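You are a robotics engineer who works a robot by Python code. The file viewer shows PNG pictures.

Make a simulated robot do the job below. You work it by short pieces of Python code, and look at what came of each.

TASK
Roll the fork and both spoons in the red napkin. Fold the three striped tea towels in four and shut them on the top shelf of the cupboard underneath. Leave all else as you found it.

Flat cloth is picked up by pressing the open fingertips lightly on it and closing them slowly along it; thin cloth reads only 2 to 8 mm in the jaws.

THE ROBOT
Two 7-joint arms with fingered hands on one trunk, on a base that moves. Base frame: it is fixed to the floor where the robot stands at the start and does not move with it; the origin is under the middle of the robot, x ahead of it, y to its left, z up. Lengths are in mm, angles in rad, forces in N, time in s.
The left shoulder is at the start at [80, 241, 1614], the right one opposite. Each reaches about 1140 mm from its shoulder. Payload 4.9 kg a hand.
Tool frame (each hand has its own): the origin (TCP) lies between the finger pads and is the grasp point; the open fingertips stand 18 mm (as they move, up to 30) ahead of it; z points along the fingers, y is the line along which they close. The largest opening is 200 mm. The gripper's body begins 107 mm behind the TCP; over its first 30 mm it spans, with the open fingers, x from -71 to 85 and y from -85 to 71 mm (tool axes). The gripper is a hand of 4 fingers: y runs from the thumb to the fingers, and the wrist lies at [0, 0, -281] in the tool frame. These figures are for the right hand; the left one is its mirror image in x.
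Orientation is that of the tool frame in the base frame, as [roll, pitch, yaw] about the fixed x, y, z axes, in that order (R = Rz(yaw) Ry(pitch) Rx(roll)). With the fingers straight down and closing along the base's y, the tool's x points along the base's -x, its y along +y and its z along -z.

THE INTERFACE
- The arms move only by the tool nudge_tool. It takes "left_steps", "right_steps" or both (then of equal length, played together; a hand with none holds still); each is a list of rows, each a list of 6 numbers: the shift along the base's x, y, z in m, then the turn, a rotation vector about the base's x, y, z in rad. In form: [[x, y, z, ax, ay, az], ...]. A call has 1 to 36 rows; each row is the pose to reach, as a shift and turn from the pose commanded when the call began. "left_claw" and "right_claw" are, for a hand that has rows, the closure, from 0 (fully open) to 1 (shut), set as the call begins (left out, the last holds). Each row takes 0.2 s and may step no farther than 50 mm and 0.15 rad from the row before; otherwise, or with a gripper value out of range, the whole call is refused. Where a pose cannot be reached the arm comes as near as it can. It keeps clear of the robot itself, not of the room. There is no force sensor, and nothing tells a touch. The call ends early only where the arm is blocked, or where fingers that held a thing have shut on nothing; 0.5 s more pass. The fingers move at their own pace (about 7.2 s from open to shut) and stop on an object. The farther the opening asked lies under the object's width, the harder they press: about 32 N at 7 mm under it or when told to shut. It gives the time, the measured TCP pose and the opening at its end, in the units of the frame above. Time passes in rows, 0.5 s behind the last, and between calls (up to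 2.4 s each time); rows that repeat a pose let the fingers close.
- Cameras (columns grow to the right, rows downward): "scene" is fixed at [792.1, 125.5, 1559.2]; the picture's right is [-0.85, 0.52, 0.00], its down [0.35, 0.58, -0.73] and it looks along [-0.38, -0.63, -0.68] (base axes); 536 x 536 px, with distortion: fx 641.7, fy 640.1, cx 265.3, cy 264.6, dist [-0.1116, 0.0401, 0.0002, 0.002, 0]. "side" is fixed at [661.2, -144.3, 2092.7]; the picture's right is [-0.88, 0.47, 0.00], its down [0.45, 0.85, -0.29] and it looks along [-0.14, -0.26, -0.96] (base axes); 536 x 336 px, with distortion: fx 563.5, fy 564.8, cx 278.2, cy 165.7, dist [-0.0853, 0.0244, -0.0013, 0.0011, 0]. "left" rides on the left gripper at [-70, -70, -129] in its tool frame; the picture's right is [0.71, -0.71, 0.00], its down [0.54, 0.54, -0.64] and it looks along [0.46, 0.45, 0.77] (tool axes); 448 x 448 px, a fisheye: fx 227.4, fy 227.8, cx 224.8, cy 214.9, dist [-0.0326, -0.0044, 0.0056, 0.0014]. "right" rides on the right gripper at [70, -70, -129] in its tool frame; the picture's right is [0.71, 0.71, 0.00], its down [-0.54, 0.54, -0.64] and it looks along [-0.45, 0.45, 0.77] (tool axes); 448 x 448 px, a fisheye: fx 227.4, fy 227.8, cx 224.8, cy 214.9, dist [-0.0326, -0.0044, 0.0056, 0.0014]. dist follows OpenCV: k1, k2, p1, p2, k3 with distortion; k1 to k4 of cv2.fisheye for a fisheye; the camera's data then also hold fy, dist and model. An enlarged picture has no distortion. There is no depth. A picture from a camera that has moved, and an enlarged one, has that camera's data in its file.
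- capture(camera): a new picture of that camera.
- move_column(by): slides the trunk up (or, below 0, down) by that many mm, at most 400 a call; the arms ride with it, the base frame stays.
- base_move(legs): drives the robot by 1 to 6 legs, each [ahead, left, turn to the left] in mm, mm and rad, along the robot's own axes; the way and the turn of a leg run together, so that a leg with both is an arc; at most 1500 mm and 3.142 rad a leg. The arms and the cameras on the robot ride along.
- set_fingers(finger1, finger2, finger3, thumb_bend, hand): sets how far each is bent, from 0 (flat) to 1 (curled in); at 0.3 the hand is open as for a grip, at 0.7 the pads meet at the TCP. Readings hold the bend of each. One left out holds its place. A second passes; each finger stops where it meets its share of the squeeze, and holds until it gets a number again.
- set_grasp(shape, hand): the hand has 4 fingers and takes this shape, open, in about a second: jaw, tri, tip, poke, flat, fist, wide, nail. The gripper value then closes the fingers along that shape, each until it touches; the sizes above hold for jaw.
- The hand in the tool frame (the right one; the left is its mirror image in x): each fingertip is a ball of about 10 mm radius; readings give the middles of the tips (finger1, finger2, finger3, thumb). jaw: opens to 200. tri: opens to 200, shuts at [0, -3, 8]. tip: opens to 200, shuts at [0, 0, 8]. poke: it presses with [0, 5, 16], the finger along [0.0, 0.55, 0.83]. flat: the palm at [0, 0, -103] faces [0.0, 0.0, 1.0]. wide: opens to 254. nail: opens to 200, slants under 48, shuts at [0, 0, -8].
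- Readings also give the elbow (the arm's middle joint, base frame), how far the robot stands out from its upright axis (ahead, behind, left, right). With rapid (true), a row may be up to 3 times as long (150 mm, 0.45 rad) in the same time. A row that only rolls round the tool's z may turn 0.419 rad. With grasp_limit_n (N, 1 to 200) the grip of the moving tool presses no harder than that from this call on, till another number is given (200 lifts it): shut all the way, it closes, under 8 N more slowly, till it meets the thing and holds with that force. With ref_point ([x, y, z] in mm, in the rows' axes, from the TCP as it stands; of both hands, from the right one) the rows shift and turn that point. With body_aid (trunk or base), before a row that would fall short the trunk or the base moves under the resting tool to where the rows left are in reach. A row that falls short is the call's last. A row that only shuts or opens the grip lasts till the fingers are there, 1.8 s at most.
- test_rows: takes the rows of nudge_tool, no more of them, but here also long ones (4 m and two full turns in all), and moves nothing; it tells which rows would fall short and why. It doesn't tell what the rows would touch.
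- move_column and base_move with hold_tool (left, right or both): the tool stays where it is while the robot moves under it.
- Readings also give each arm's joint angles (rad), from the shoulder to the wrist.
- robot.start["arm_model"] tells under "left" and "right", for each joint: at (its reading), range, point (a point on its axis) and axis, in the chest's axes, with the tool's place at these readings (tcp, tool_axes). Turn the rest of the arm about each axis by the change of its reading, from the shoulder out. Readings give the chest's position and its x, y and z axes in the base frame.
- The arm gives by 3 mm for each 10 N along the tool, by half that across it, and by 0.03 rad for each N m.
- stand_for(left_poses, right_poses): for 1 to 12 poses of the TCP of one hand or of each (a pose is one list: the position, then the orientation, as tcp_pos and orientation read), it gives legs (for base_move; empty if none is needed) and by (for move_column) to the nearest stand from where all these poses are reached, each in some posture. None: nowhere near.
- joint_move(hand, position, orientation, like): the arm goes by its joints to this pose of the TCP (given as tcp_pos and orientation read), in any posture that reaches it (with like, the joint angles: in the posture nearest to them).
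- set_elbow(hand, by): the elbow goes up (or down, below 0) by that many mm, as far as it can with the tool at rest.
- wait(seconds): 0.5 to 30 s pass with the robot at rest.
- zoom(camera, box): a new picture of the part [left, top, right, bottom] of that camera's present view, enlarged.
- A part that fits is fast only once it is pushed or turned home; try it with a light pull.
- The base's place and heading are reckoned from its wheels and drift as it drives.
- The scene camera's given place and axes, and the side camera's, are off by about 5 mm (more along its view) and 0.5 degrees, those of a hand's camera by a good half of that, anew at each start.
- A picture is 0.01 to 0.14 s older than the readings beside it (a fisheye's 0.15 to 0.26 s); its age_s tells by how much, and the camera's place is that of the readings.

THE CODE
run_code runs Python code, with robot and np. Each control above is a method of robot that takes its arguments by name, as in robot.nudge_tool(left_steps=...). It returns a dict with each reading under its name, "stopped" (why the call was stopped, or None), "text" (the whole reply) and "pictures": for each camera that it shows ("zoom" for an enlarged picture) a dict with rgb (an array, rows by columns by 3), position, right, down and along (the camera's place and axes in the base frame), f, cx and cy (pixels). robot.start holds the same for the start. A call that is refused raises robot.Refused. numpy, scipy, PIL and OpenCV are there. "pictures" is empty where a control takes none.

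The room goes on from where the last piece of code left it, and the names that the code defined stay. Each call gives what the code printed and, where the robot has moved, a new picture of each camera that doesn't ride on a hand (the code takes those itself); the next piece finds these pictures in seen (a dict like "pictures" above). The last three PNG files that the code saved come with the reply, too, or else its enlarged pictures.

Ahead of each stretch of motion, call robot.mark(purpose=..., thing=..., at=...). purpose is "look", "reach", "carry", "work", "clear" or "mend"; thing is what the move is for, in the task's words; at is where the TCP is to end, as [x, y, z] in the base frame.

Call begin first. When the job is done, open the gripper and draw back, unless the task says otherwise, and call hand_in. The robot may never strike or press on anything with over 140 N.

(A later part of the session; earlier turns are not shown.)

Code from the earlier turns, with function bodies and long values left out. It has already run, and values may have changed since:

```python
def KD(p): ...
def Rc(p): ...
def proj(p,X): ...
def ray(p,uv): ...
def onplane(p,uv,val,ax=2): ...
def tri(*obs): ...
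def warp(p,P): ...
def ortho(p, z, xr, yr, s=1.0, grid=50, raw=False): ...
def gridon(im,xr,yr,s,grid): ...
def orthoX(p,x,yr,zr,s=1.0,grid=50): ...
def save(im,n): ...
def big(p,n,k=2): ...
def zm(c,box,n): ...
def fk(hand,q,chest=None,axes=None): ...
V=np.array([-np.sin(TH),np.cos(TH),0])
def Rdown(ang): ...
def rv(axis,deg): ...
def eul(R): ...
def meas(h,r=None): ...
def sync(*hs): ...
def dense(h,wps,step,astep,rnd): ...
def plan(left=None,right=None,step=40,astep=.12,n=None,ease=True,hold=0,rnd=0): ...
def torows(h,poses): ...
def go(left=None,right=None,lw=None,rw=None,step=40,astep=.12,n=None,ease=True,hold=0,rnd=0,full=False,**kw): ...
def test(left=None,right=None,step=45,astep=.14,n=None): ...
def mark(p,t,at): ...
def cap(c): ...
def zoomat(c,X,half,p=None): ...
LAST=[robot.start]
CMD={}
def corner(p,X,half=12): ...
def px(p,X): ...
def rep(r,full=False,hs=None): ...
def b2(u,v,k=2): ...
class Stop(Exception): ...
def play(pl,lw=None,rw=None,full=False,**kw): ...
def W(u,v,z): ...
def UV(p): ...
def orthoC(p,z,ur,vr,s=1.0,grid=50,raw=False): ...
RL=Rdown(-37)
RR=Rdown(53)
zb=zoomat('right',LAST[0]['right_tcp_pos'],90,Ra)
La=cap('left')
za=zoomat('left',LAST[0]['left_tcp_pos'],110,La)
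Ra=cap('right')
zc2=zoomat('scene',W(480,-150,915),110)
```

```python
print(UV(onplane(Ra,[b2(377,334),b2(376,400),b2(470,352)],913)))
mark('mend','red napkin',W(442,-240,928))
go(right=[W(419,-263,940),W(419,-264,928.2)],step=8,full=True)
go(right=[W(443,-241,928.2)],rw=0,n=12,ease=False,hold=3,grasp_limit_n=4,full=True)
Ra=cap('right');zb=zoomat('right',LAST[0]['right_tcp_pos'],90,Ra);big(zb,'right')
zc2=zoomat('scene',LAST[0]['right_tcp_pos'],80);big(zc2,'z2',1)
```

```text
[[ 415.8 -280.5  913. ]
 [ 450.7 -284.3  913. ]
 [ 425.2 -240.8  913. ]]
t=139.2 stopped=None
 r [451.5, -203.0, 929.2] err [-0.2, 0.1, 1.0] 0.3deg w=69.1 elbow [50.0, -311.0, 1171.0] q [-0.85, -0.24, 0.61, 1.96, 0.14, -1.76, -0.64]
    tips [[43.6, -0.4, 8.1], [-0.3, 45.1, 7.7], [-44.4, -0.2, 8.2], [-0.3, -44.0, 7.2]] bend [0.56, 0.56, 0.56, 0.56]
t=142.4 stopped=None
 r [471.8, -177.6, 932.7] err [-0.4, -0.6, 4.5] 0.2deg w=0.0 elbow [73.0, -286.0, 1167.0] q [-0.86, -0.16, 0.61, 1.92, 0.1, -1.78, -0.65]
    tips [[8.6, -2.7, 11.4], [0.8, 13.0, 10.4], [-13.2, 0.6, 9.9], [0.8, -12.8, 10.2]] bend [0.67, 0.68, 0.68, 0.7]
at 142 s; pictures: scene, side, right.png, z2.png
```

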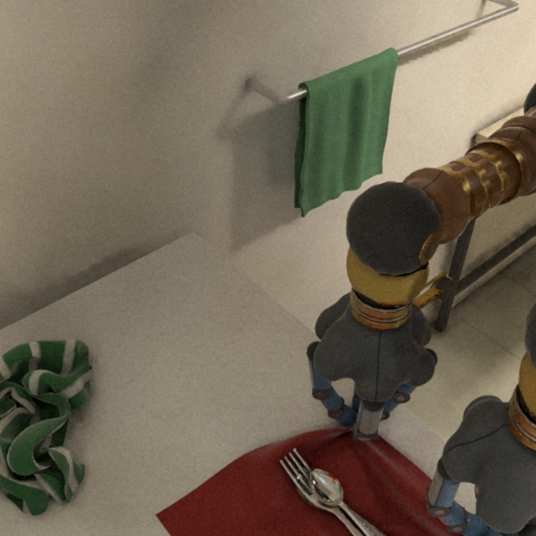

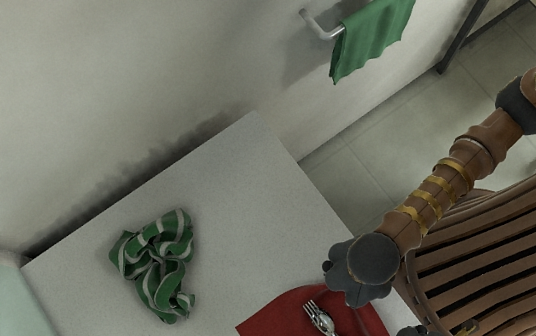

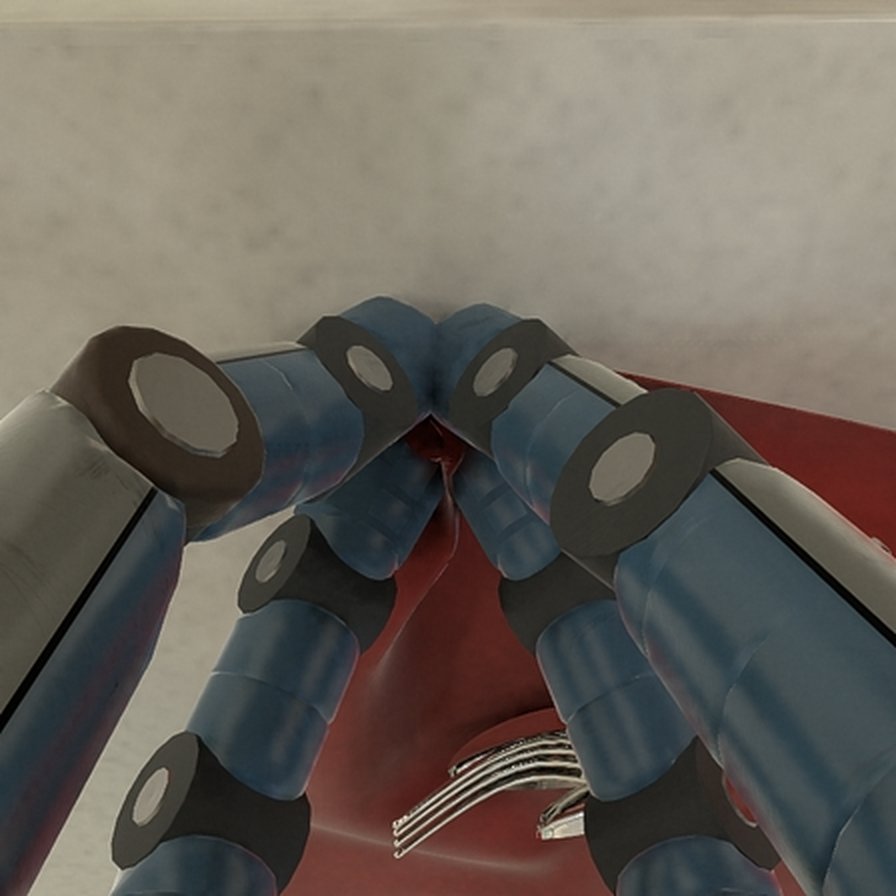

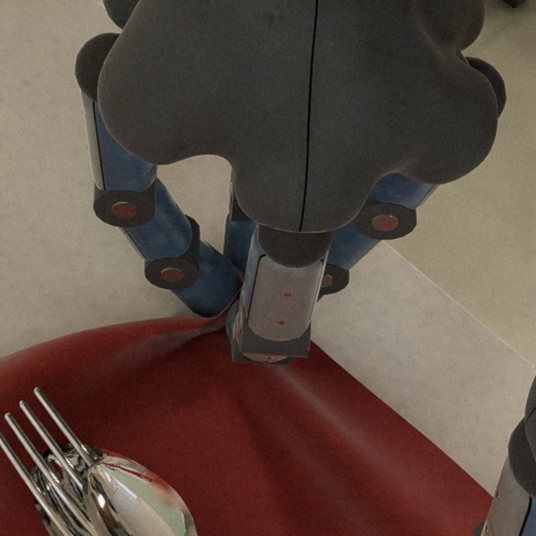

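```python
mark('work','red napkin',W(500,-241,980))
go([W(480,-53,976),(W(502,-53,978),rv(V,10)@RL)],[W(448,-241,945),W(470,-241,972),(W(497,-241,984),rv(V,10)@RR)],rw=0,step=14,rnd=1,grasp_limit_n=15,full=True)
La=cap('left');big(La,'left')
Ra=cap('right');big(Ra,'right')
zc2=zoomat('scene',W(500,-190,935),110);big(zc2,'z2',2)
```

```text
t=145.4 stopped=None
 l [503.5, 17.7, 978.0] err [-1.0, 0.3, 0.0] 0.3deg w=20.8 elbow [160.0, 149.0, 1181.0] q [-1.09, 0.2, 0.76, 1.71, -0.07, -2.01, -0.32]
    tips [[-10.1, -1.7, 2.2], [-0.9, 10.5, 2.7], [9.9, -2.1, 3.0], [-0.1, -13.4, 4.2]] bend [0.72, 0.71, 0.71, 0.66]
 r [525.2, -169.2, 984.3] err [-0.5, 0.3, 0.3] 0.4deg w=0.0 elbow [164.0, -122.0, 1189.0] q [-1.23, 0.29, 1.29, 1.77, -0.34, -2.01, -1.07]
    tips [[8.5, 0.0, 12.0], [2.2, 12.9, 10.1], [-12.4, 0.7, 9.2], [0.1, -11.2, 11.5]] bend [0.68, 0.68, 0.68, 0.7]
at 146 s; pictures: scene, side, left.png, right.png, z2.png
```

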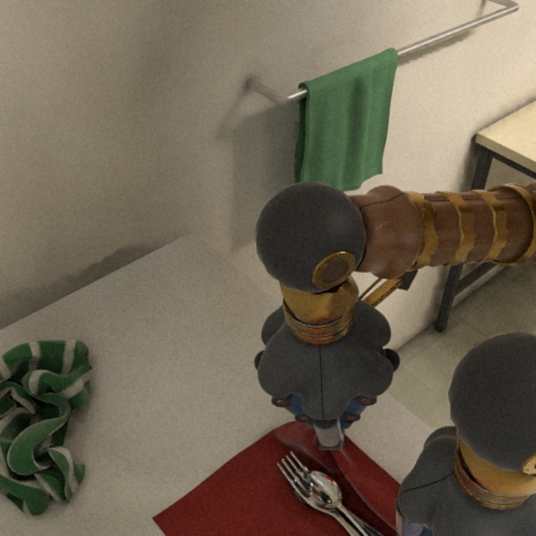

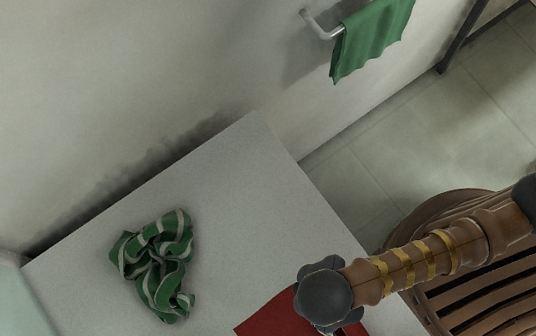

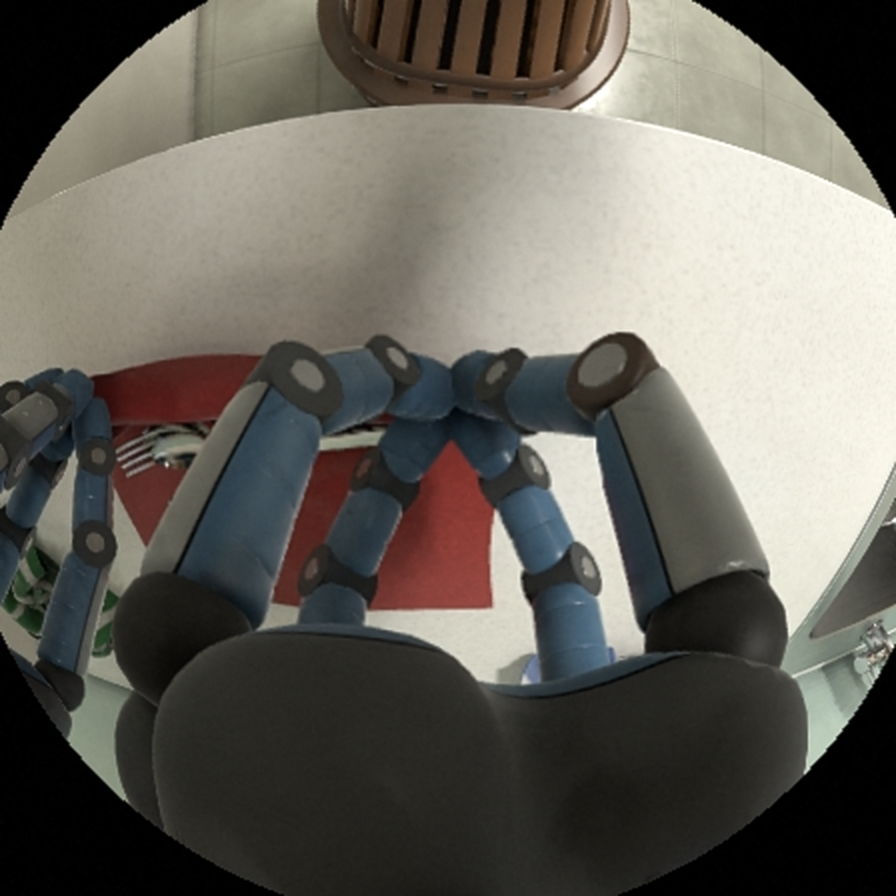

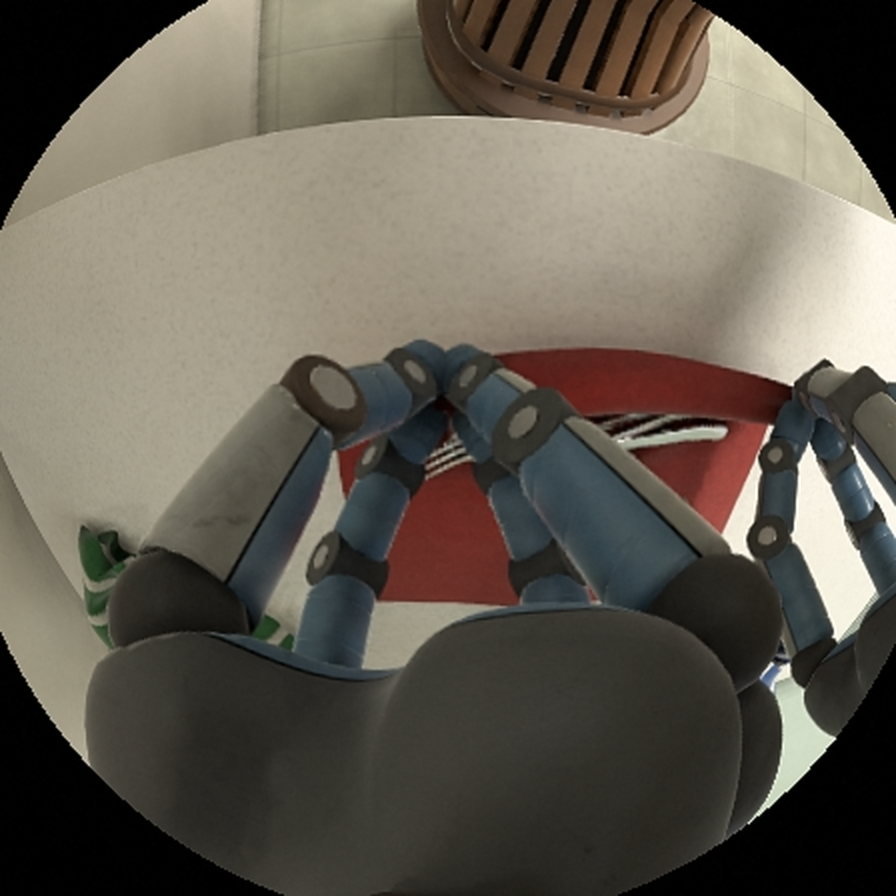

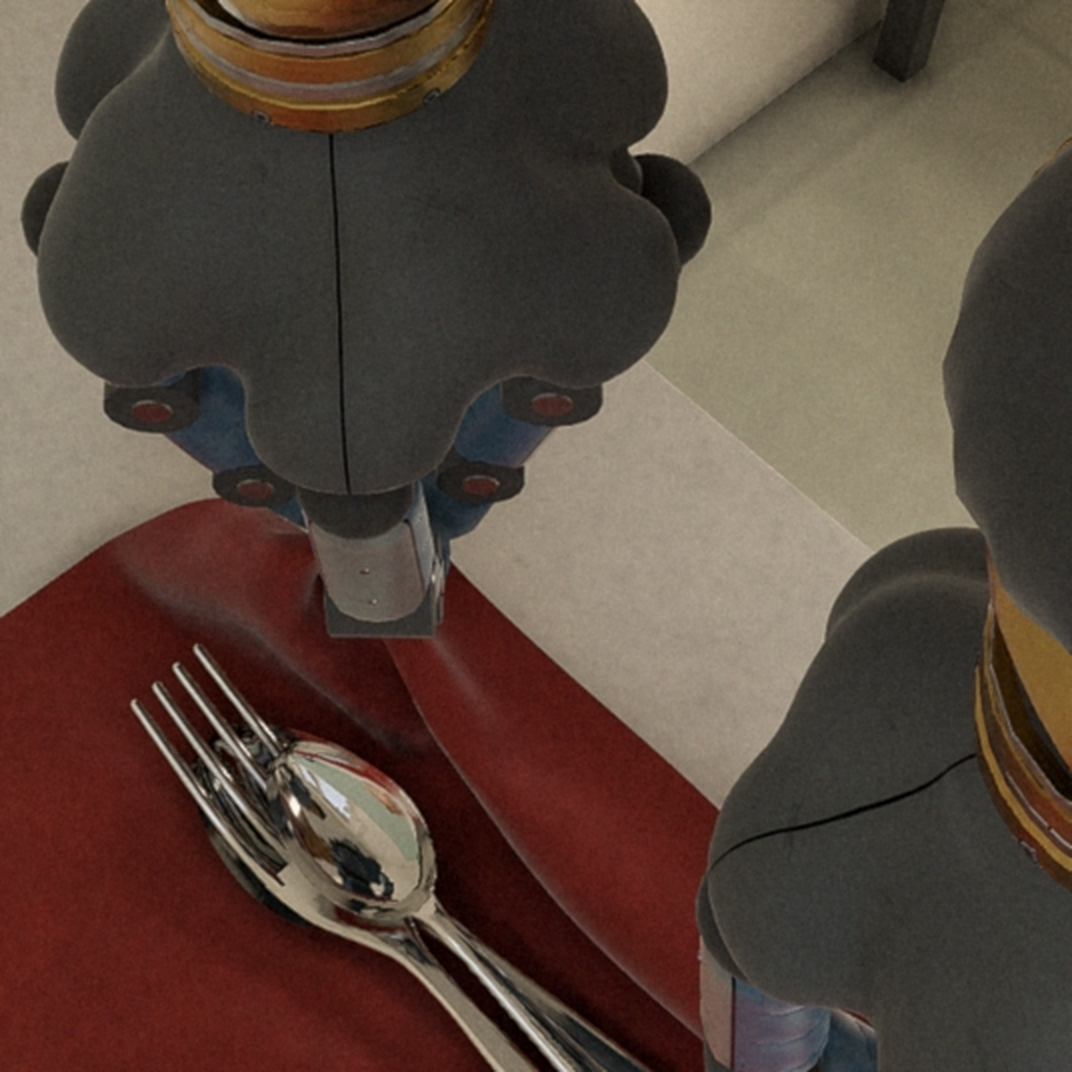

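```python
mark('work','red napkin',W(560,-243,972))
go([W(535,-50,974),(W(562,-50,960),rv(V,12)@RL)],[W(532,-243,984),(W(560,-243,973),rv(V,12)@RR)],step=14,rnd=1,full=True)
La=cap('left');big(La,'left')
Ra=cap('right');big(Ra,'right')
zc2=zoomat('scene',W(530,-190,935),110);big(zc2,'z2',2)
```

```text
t=147.4 stopped=None
 l [563.2, 29.1, 959.5] err [-0.3, 0.4, -0.5] 0.4deg w=20.8 elbow [209.0, 110.0, 1204.0] q [-0.95, 0.35, 0.78, 1.5, -0.19, -1.94, -0.48]
    tips [[-10.1, -1.7, 2.2], [-0.9, 10.5, 2.7], [9.9, -2.1, 3.0], [-0.1, -13.4, 4.2]] bend [0.72, 0.71, 0.71, 0.66]
 r [588.6, -162.6, 973.7] err [0.2, 0.1, 0.7] 0.3deg w=0.0 elbow [232.1, -88.0, 1220.0] q [-0.96, 0.46, 1.13, 1.55, -0.49, -1.93, -1.15]
    tips [[8.5, 0.0, 12.0], [2.2, 12.9, 10.1], [-12.4, 0.7, 9.2], [0.1, -11.2, 11.5]] bend [0.68, 0.68, 0.68, 0.7]
at 147 s; pictures: scene, side, left.png, right.png, z2.png
```

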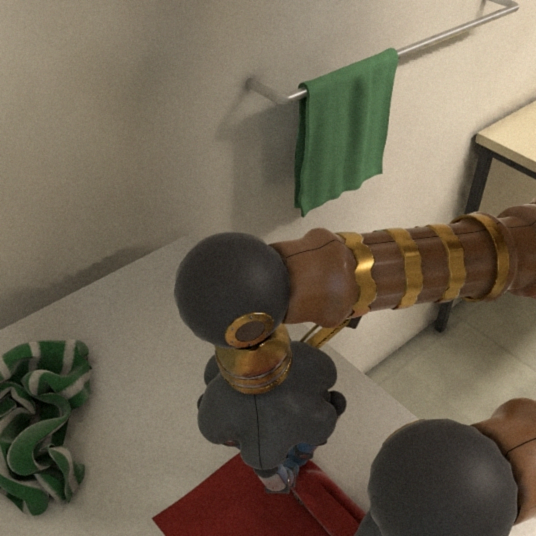

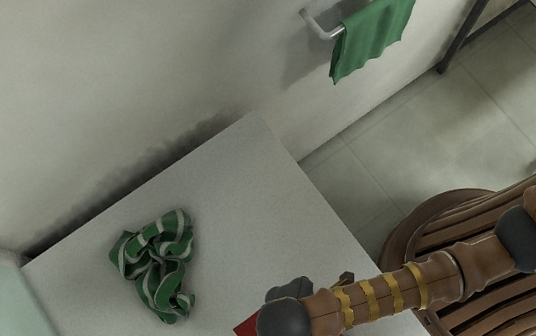

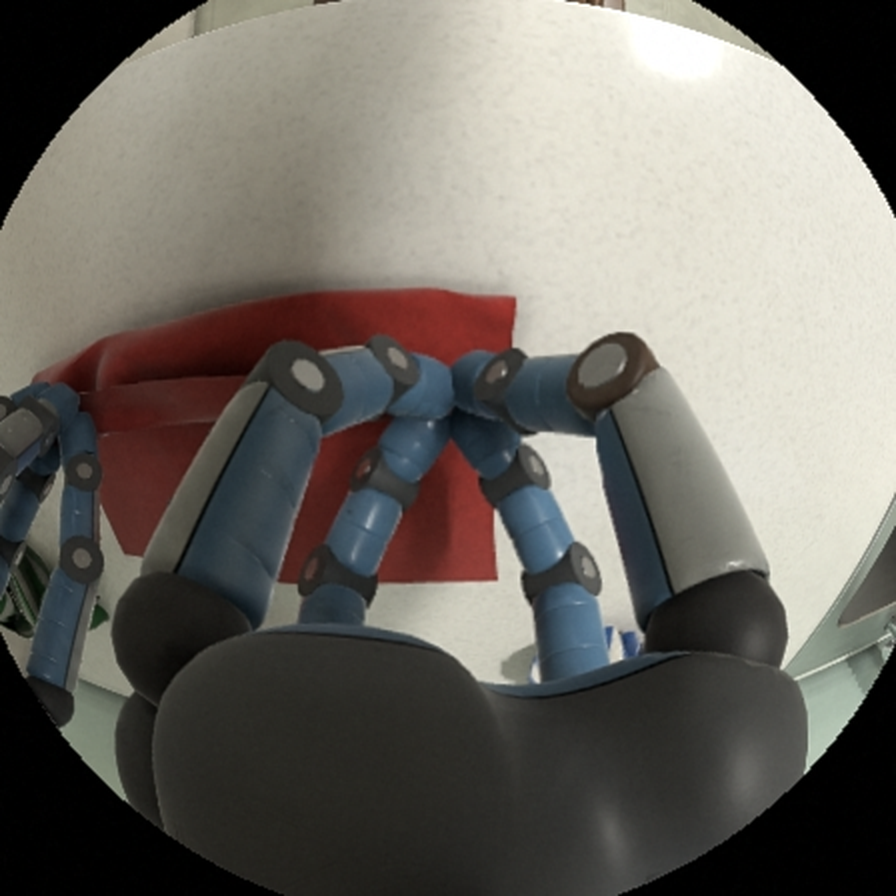

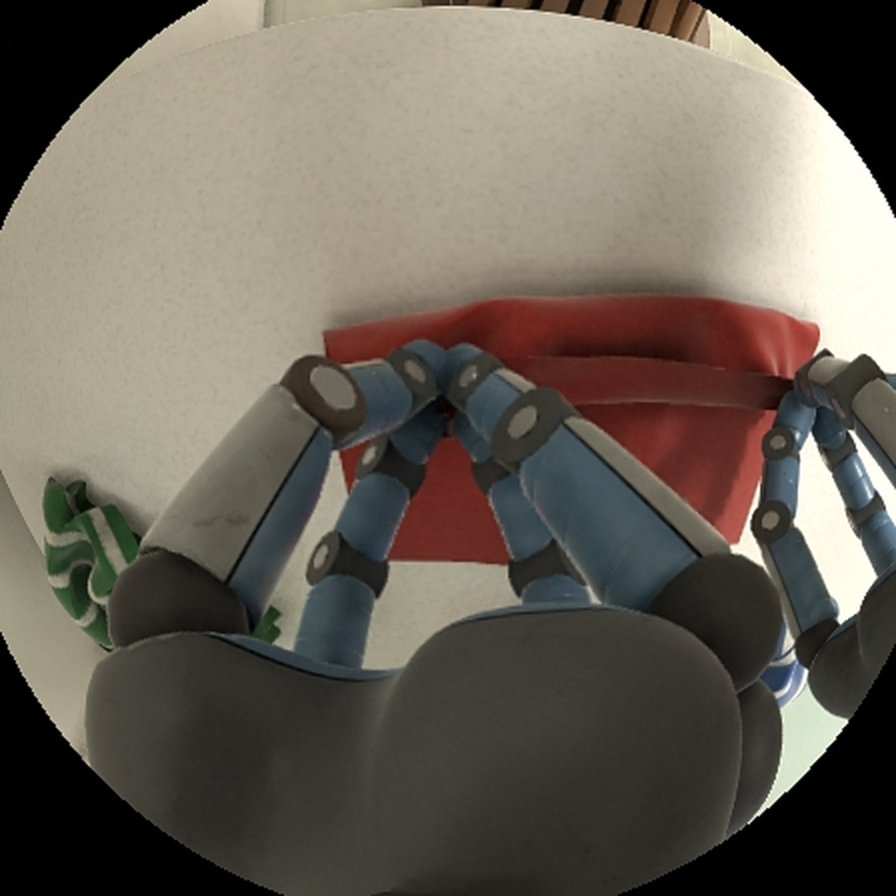

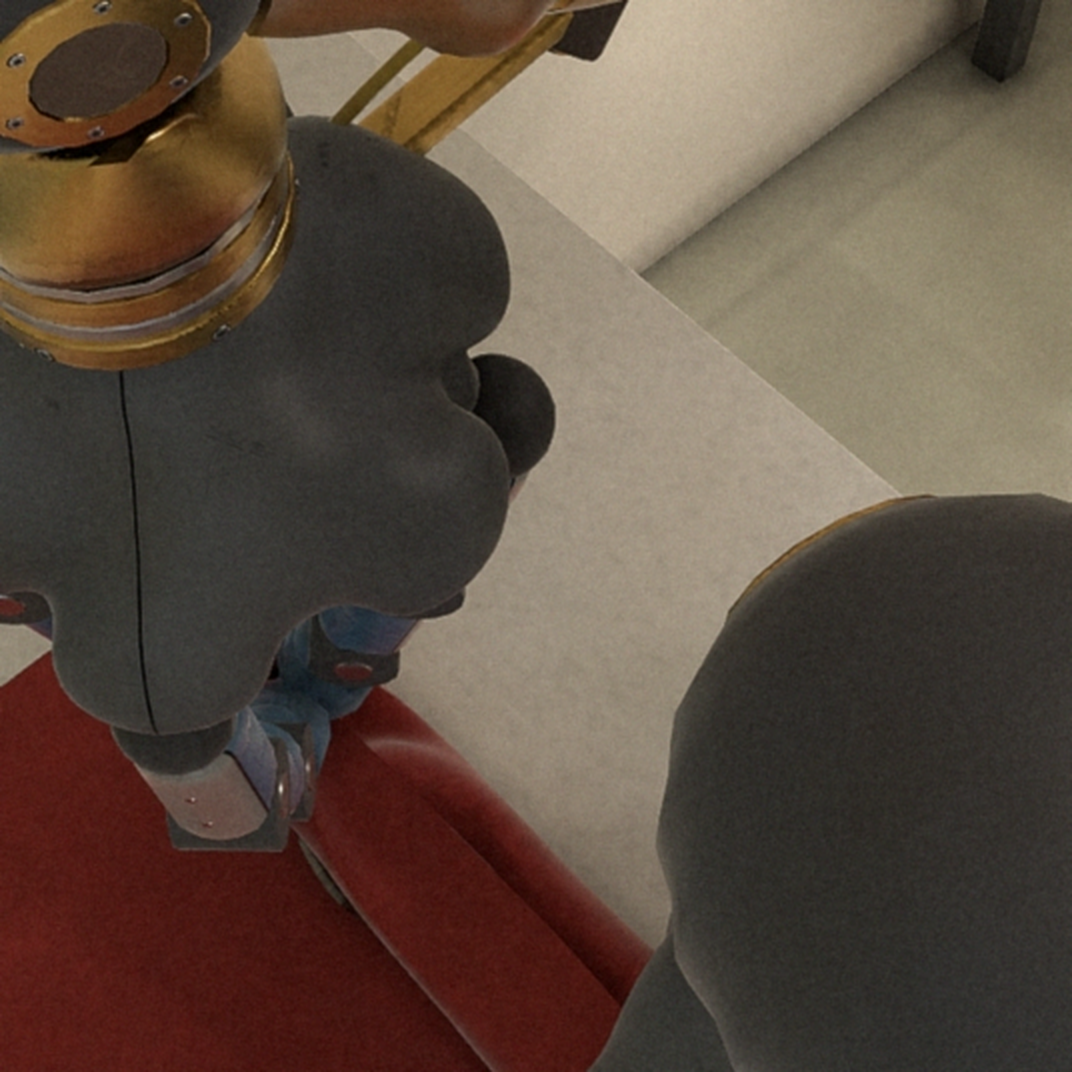

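```python
print('near side L',UV(onplane(La,[b2(515,298),b2(420,289),b2(300,294),b2(150,328)],924)))
print('near side R',UV(onplane(Ra,[b2(325,331),b2(490,299),b2(620,294),b2(760,308)],924)))
print('far corners',UV(onplane(La,[b2(496,579),b2(125,555)],913)))
print('bowl far',UV(onplane(zc2,b2(335,895),925)))
print('crest',UV(onplane(zc2,[b2(300,835),b2(400,950),b2(490,1065)],950)))
za=zoomat('left',W(540,-150,935),60,La);big(za,'left')
zb=zoomat('right',W(540,-140,935),70,Ra);big(zb,'right')
```

```text
near side L [[ 527.6  -22.9  924. ]
 [ 524.   -61.2  924. ]
 [ 523.7 -111.4  924. ]
 [ 531.4 -193.8  924. ]]
near side R [[ 543.5 -299.8  924. ]
 [ 529.7 -225.6  924. ]
 [ 524.1 -166.   924. ]
 [ 521.7  -82.   924. ]]
far corners [[ 697.1  -21.5  913. ]
 [ 699.9 -296.9  913. ]]
bowl far [ 572.9 -207.6  925. ]
crest [[ 578.7 -213.7  950. ]
 [ 579.4 -181.3  950. ]
 [ 581.7 -152.1  950. ]]
at 147 s; pictures: left.png, right.png
```

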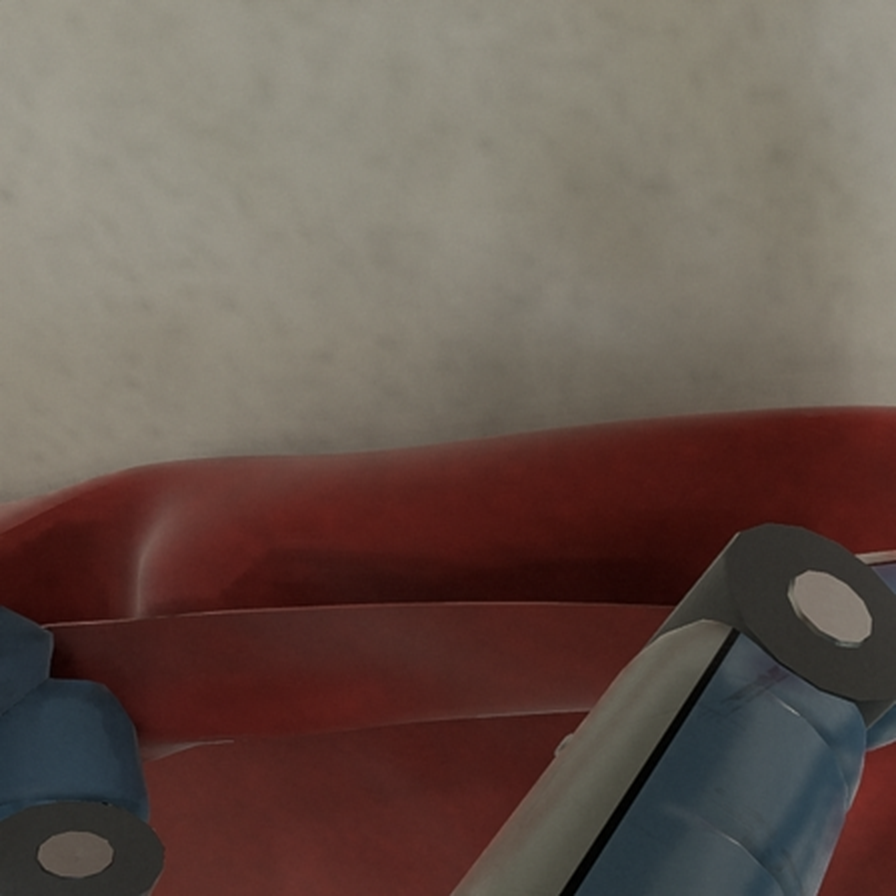

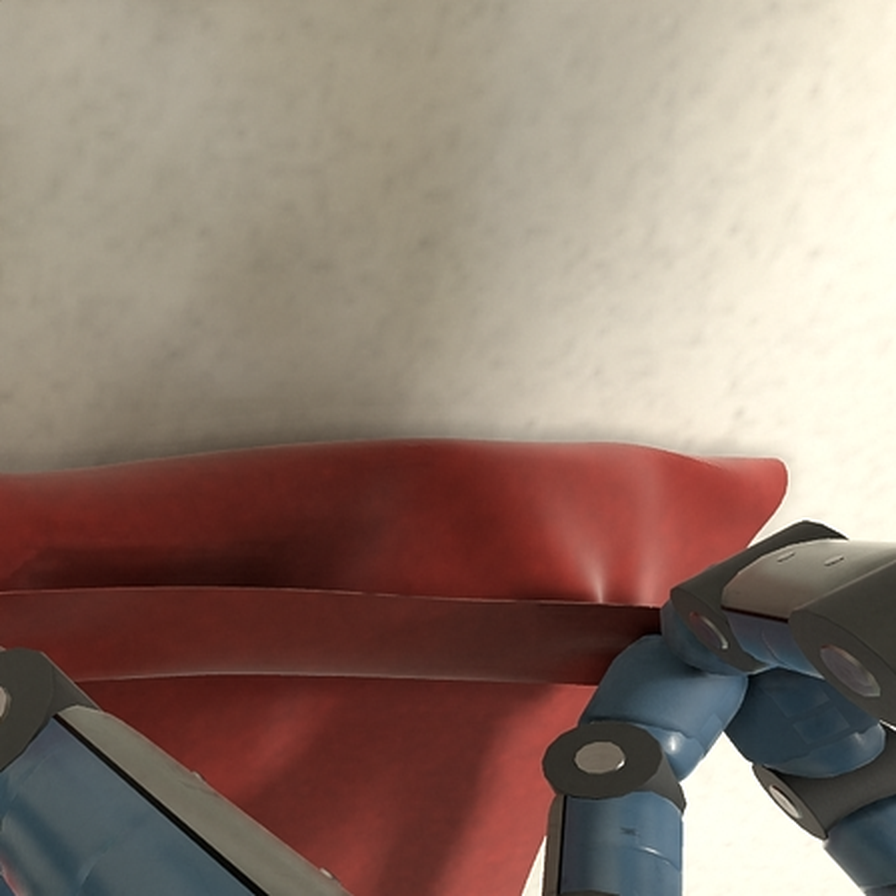

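```python
mark('work','red napkin',W(577,-245,955))
go([W(572,-48,952),W(578,-47,940)],[W(571,-245,968),W(578,-246,956)],step=10,rnd=1)
mark('clear','red napkin',W(600,-255,1010))
go([CMD['left'][0]],[CMD['right'][0]],lw=44,rw=44,n=1,hold=1)
go([W(586,-42,965),(W(610,-30,1010),RL)],[W(586,-250,978),(W(610,-275,1010),RR)],step=25,rnd=1)
La=cap('left');big(La,'left')
Ra=cap('right');big(Ra,'right')
zc2=zoomat('scene',W(530,-190,935),110);big(zc2,'z2',2)
```

```text
t=149.5 stopped=None
 l [578.8, 34.5, 939.4] err [-0.1, 0.6, -0.6] 0.4deg w=20.8 elbow [222.0, 107.0, 1209.0] q [-0.9, 0.38, 0.78, 1.41, -0.21, -1.88, -0.5]
 r [606.9, -163.0, 955.9] err [0.3, 0.2, -0.1] 0.2deg w=0.0 elbow [251.0, -83.0, 1230.0] q [-0.91, 0.5, 1.13, 1.45, -0.52, -1.86, -1.16]
t=150.7 stopped=None
 l [578.5, 34.2, 939.7] err [-0.4, 0.3, -0.3] 0.2deg w=44.9 elbow [223.0, 107.0, 1210.0] q [-0.9, 0.38, 0.78, 1.41, -0.21, -1.88, -0.51]
 r [606.8, -163.5, 956.1] err [0.2, -0.3, 0.1] 0.2deg w=44.3 elbow [251.0, -84.0, 1229.0] q [-0.91, 0.5, 1.13, 1.45, -0.52, -1.86, -1.16]
t=152.2 stopped=None
 l [608.5, 55.2, 1009.8] err [0.3, 0.0, -0.2] 0.2deg w=44.9 elbow [204.0, 118.0, 1200.0] q [-0.95, 0.33, 0.76, 1.66, -0.24, -1.89, -0.52]
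 r [642.4, -187.9, 1010.3] err [0.1, -0.5, 0.3] 0.3deg w=44.3 elbow [241.0, -90.0, 1222.0] q [-0.92, 0.47, 1.13, 1.65, -0.43, -1.83, -1.21]
at 152 s; pictures: scene, side, left.png, right.png, z2.png
```

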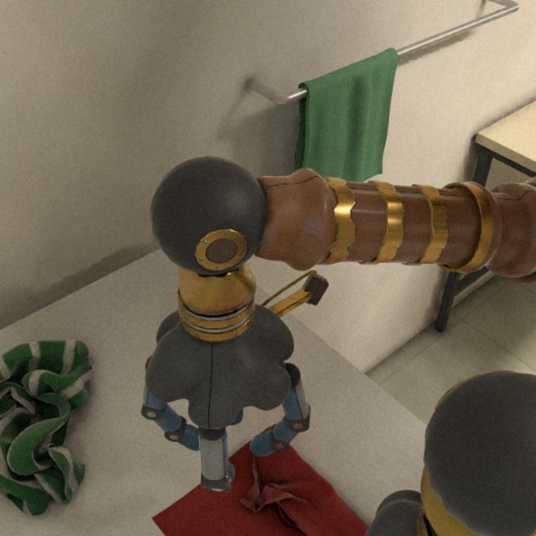

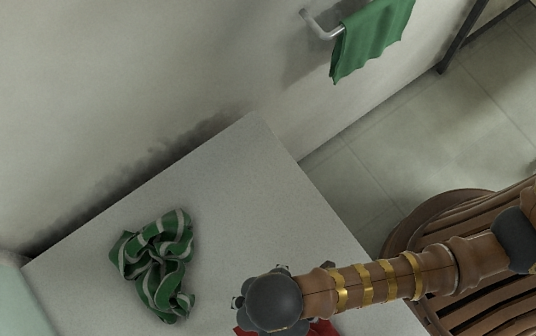

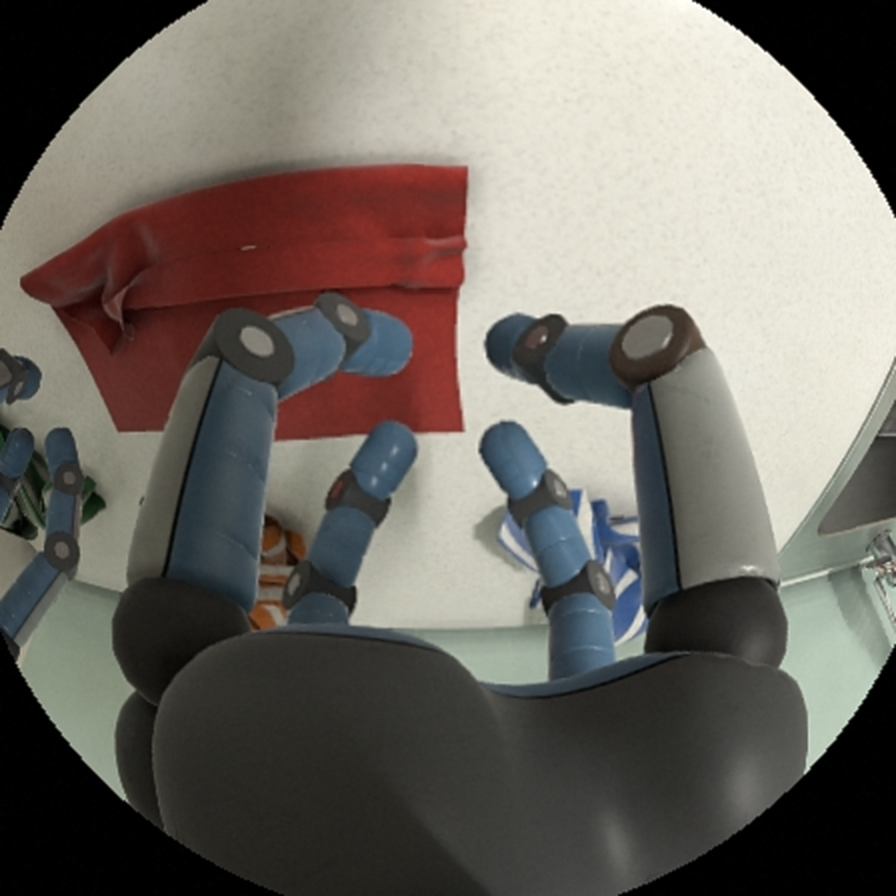

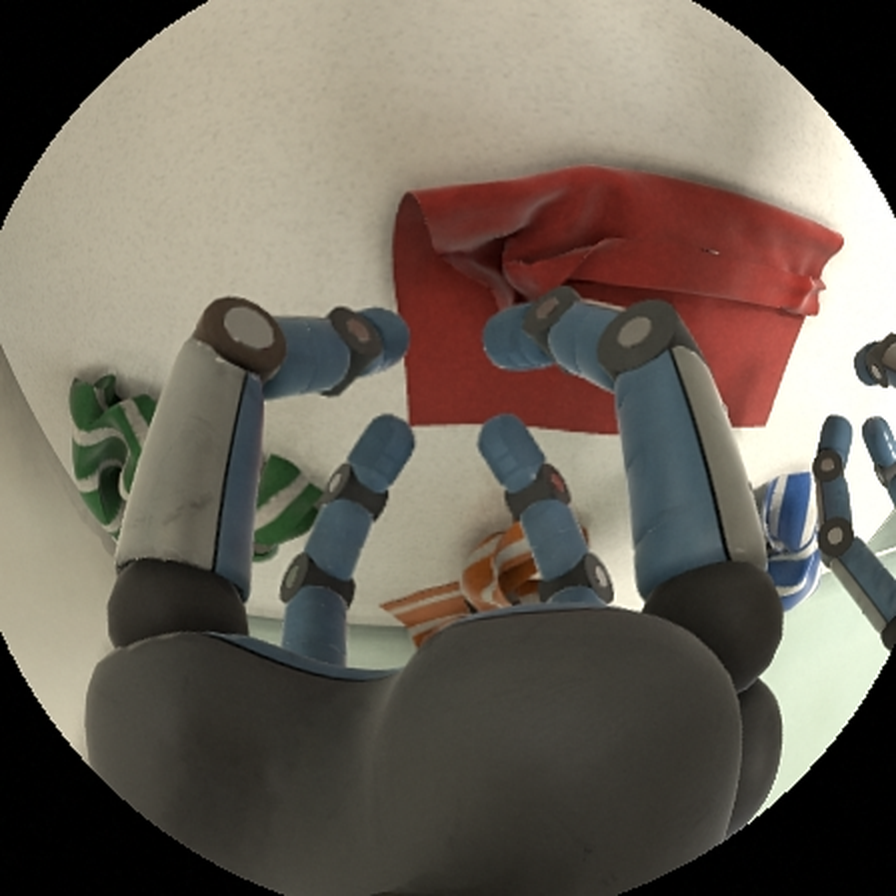

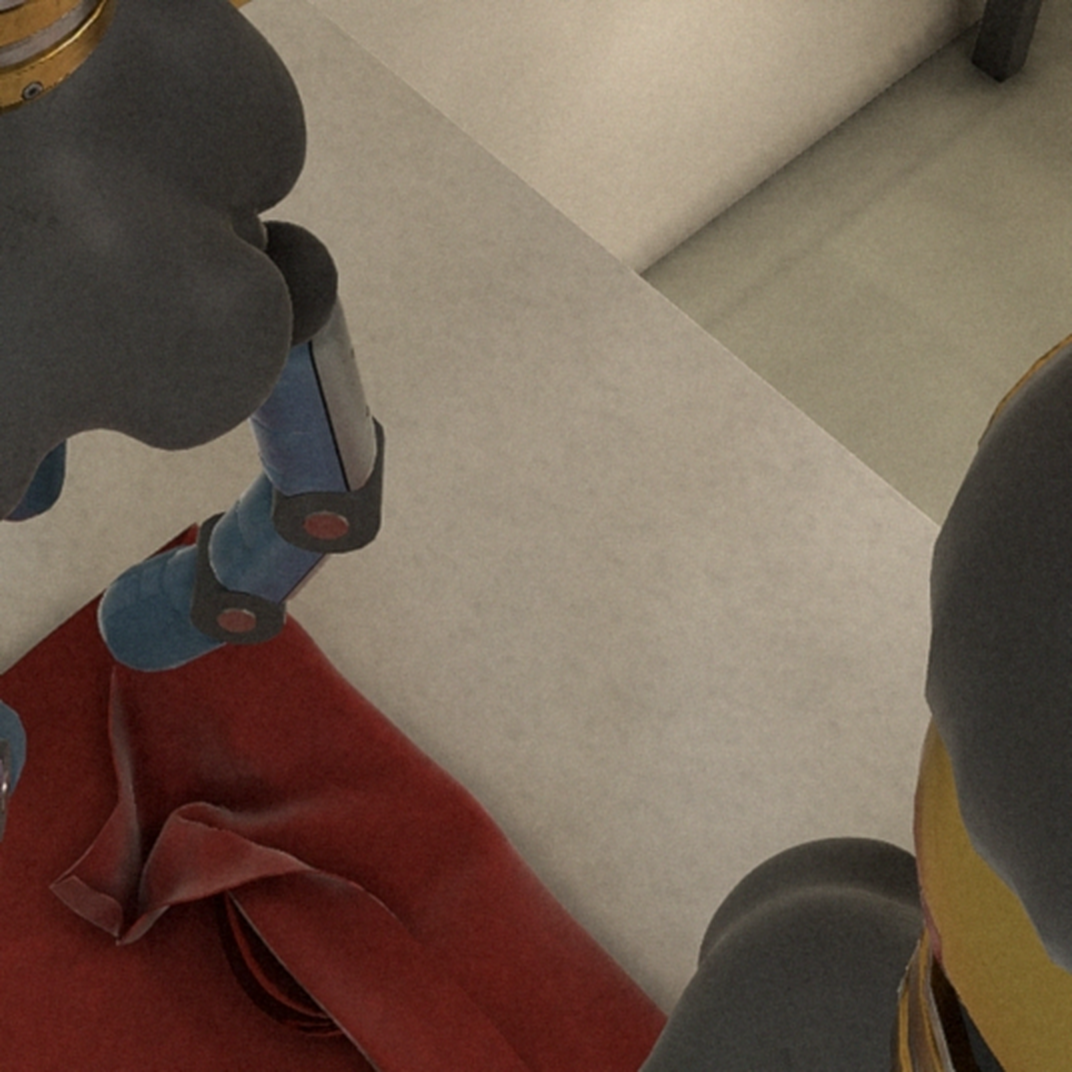

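```python
save(orthoC(La,922,(480,730),(-330,20),3,25),'o1');save(orthoC(Ra,922,(480,730),(-330,20),3,25),'o2')
zb=zoomat('right',W(570,-220,925),65,Ra);big(zb,'right')
```

```text
at 152 s; pictures: o1.png, o2.png, right.png
```

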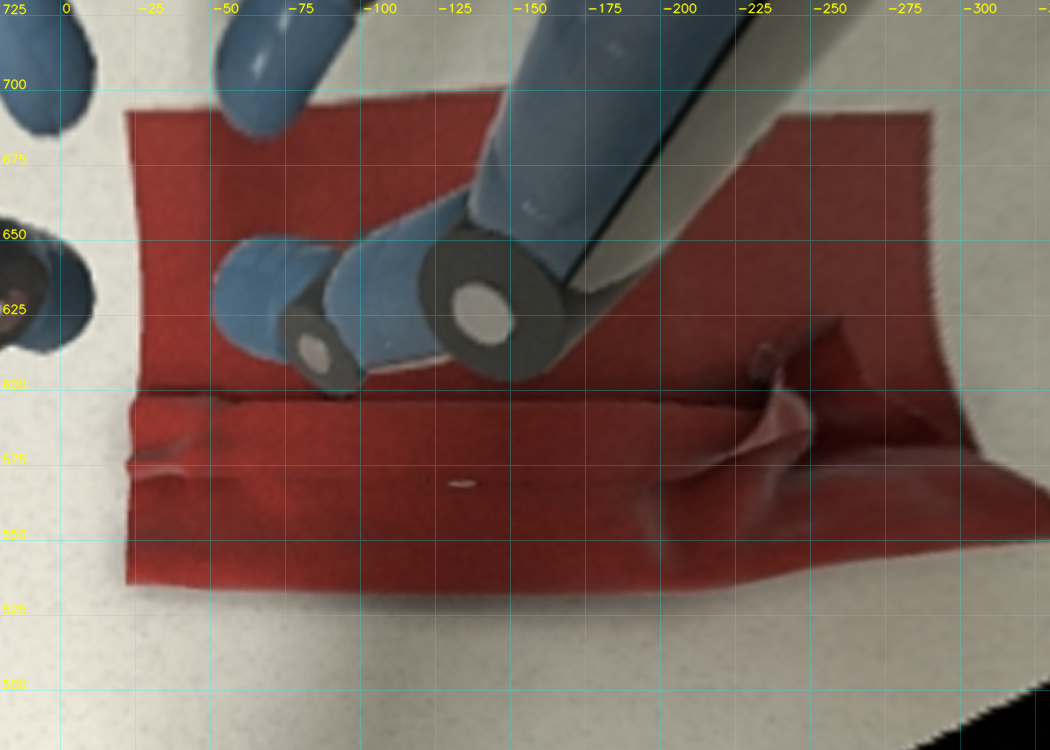

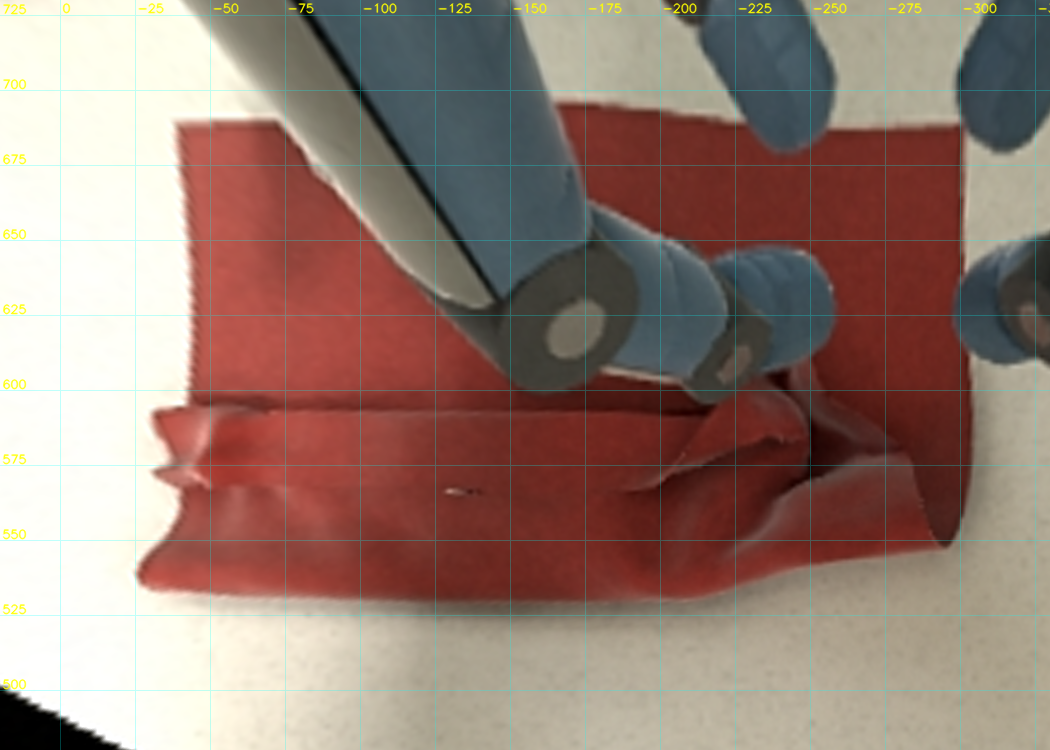

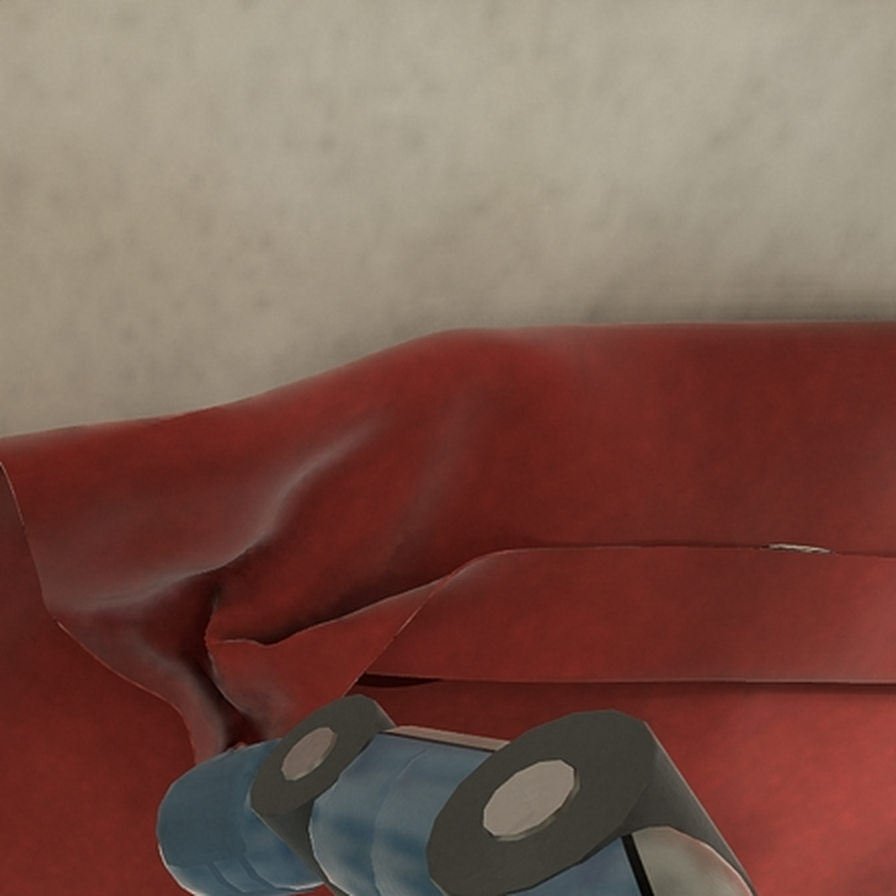

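```python
print(UV(onplane(La,[b2(464,432),b2(118,431)],913)),UV(onplane(Ra,[b2(411,426),b2(765,427)],913)))
pl=[(W(719,-44,965),RL),W(719,-44,928),W(695,-67,928),W(660,-67,1000),W(590,-67,1020),(W(500,-67,945),rv(V,-25)@RL)]
pr=[(W(719,-276,965),RR),W(719,-276,928),W(695,-253,928),W(660,-253,1000),W(590,-253,1020),(W(500,-253,945),rv(V,-25)@RR)]
for k in (3,6): test(pl[:k],pr[:k])
```

```text
[[ 701.2  -21.1  913. ]
 [ 699.7 -300.4  913. ]] [[ 696.2 -300.9  913. ]
 [ 697.5  -27.8  913. ]]
every row is in reach
left fingertips at the last pose, as now bent (base frame): [[678.0, 5.0, 920.0], [723.0, 11.0, 920.0], [716.0, 56.0, 920.0], [672.0, 50.0, 920.0]]
right fingertips at the last pose, as now bent (base frame): [[698.0, -135.0, 920.0], [743.0, -129.0, 920.0], [749.0, -173.0, 920.0], [704.0, -180.0, 920.0]]
every row is in reach
left fingertips at the last pose, as now bent (base frame): [[490.0, -21.0, 928.0], [531.0, -16.0, 947.0], [525.0, 29.0, 947.0], [484.0, 23.0, 928.0]]
right fingertips at the last pose, as now bent (base frame): [[510.0, -161.0, 928.0], [551.0, -155.0, 948.0], [557.0, -200.0, 948.0], [517.0, -206.0, 928.0]]
at 152 s; pictures: scene, side
```

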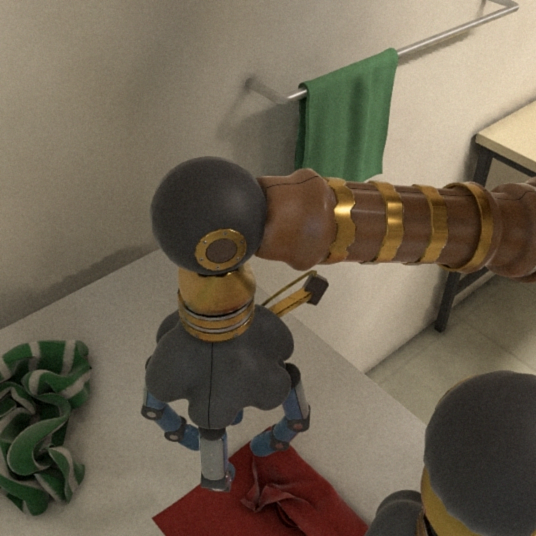

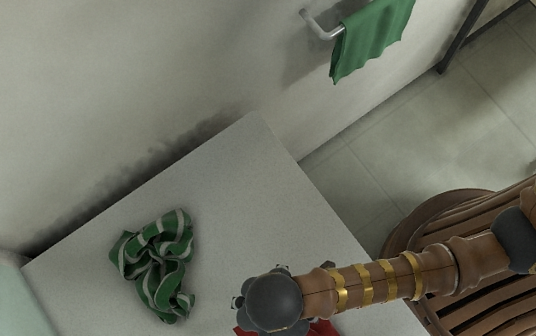

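```python
mark('reach','red napkin',W(699,-261,928))
go([W(705,-40,970),W(720,-40,950),W(720,-40,928.2)],[W(705,-282,970),W(720,-282,950),W(720,-282,928.2)],lw=62,rw=62,step=20,rnd=1,full=True)
go([W(699,-61,928.2)],[W(699,-261,928.2)],lw=0,rw=0,n=11,ease=False,hold=3,grasp_limit_n=4,full=True)
La=cap('left');za=zoomat('left',LAST[0]['left_tcp_pos'],90,La);big(za,'left')
Ra=cap('right');zb=zoomat('right',LAST[0]['right_tcp_pos'],90,Ra);big(zb,'right')
```

```text
t=154.5 stopped=None
 l [718.4, 60.7, 929.1] err [-0.2, 0.1, 0.9] 0.2deg w=63.0 elbow [301.0, 93.0, 1252.0] q [-0.7, 0.56, 0.73, 1.13, -0.37, -1.57, -0.61]
    tips [[-41.0, 0.1, 7.9], [-0.2, 40.9, 8.8], [39.9, 0.1, 7.9], [0.0, -40.7, 8.1]] bend [0.58, 0.58, 0.58, 0.57]
 r [752.4, -180.1, 928.5] err [0.2, -1.0, 0.3] 0.3deg w=61.7 elbow [346.0, -101.0, 1280.0] q [-0.6, 0.68, 1.02, 1.08, -0.56, -1.49, -1.17]
    tips [[40.9, 0.5, 7.7], [0.0, 40.2, 7.3], [-40.6, -0.7, 8.2], [0.2, -40.5, 7.6]] bend [0.58, 0.58, 0.58, 0.58]
t=157.8 stopped=None
 l [701.2, 37.1, 933.7] err [0.5, 0.2, 5.5] 0.4deg w=0.0 elbow [286.0, 87.0, 1246.0] q [-0.75, 0.54, 0.73, 1.18, -0.35, -1.59, -0.56]
    tips [[-15.4, 1.2, 9.1], [-1.2, 10.1, 13.9], [10.5, -0.4, 13.5], [0.0, -9.3, 12.7]] bend [0.67, 0.67, 0.67, 0.7]
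 r [728.9, -161.9, 933.1] err [0.4, -0.7, 4.9] 0.3deg w=0.0 elbow [320.0, -90.0, 1265.0] q [-0.69, 0.63, 1.03, 1.17, -0.53, -1.53, -1.15]
    tips [[13.0, -1.0, 12.1], [1.3, 8.4, 11.9], [-11.2, 0.6, 13.7], [0.0, -9.0, 12.8]] bend [0.67, 0.67, 0.65, 0.73]
at 158 s; pictures: scene, side, left.png, right.png
```

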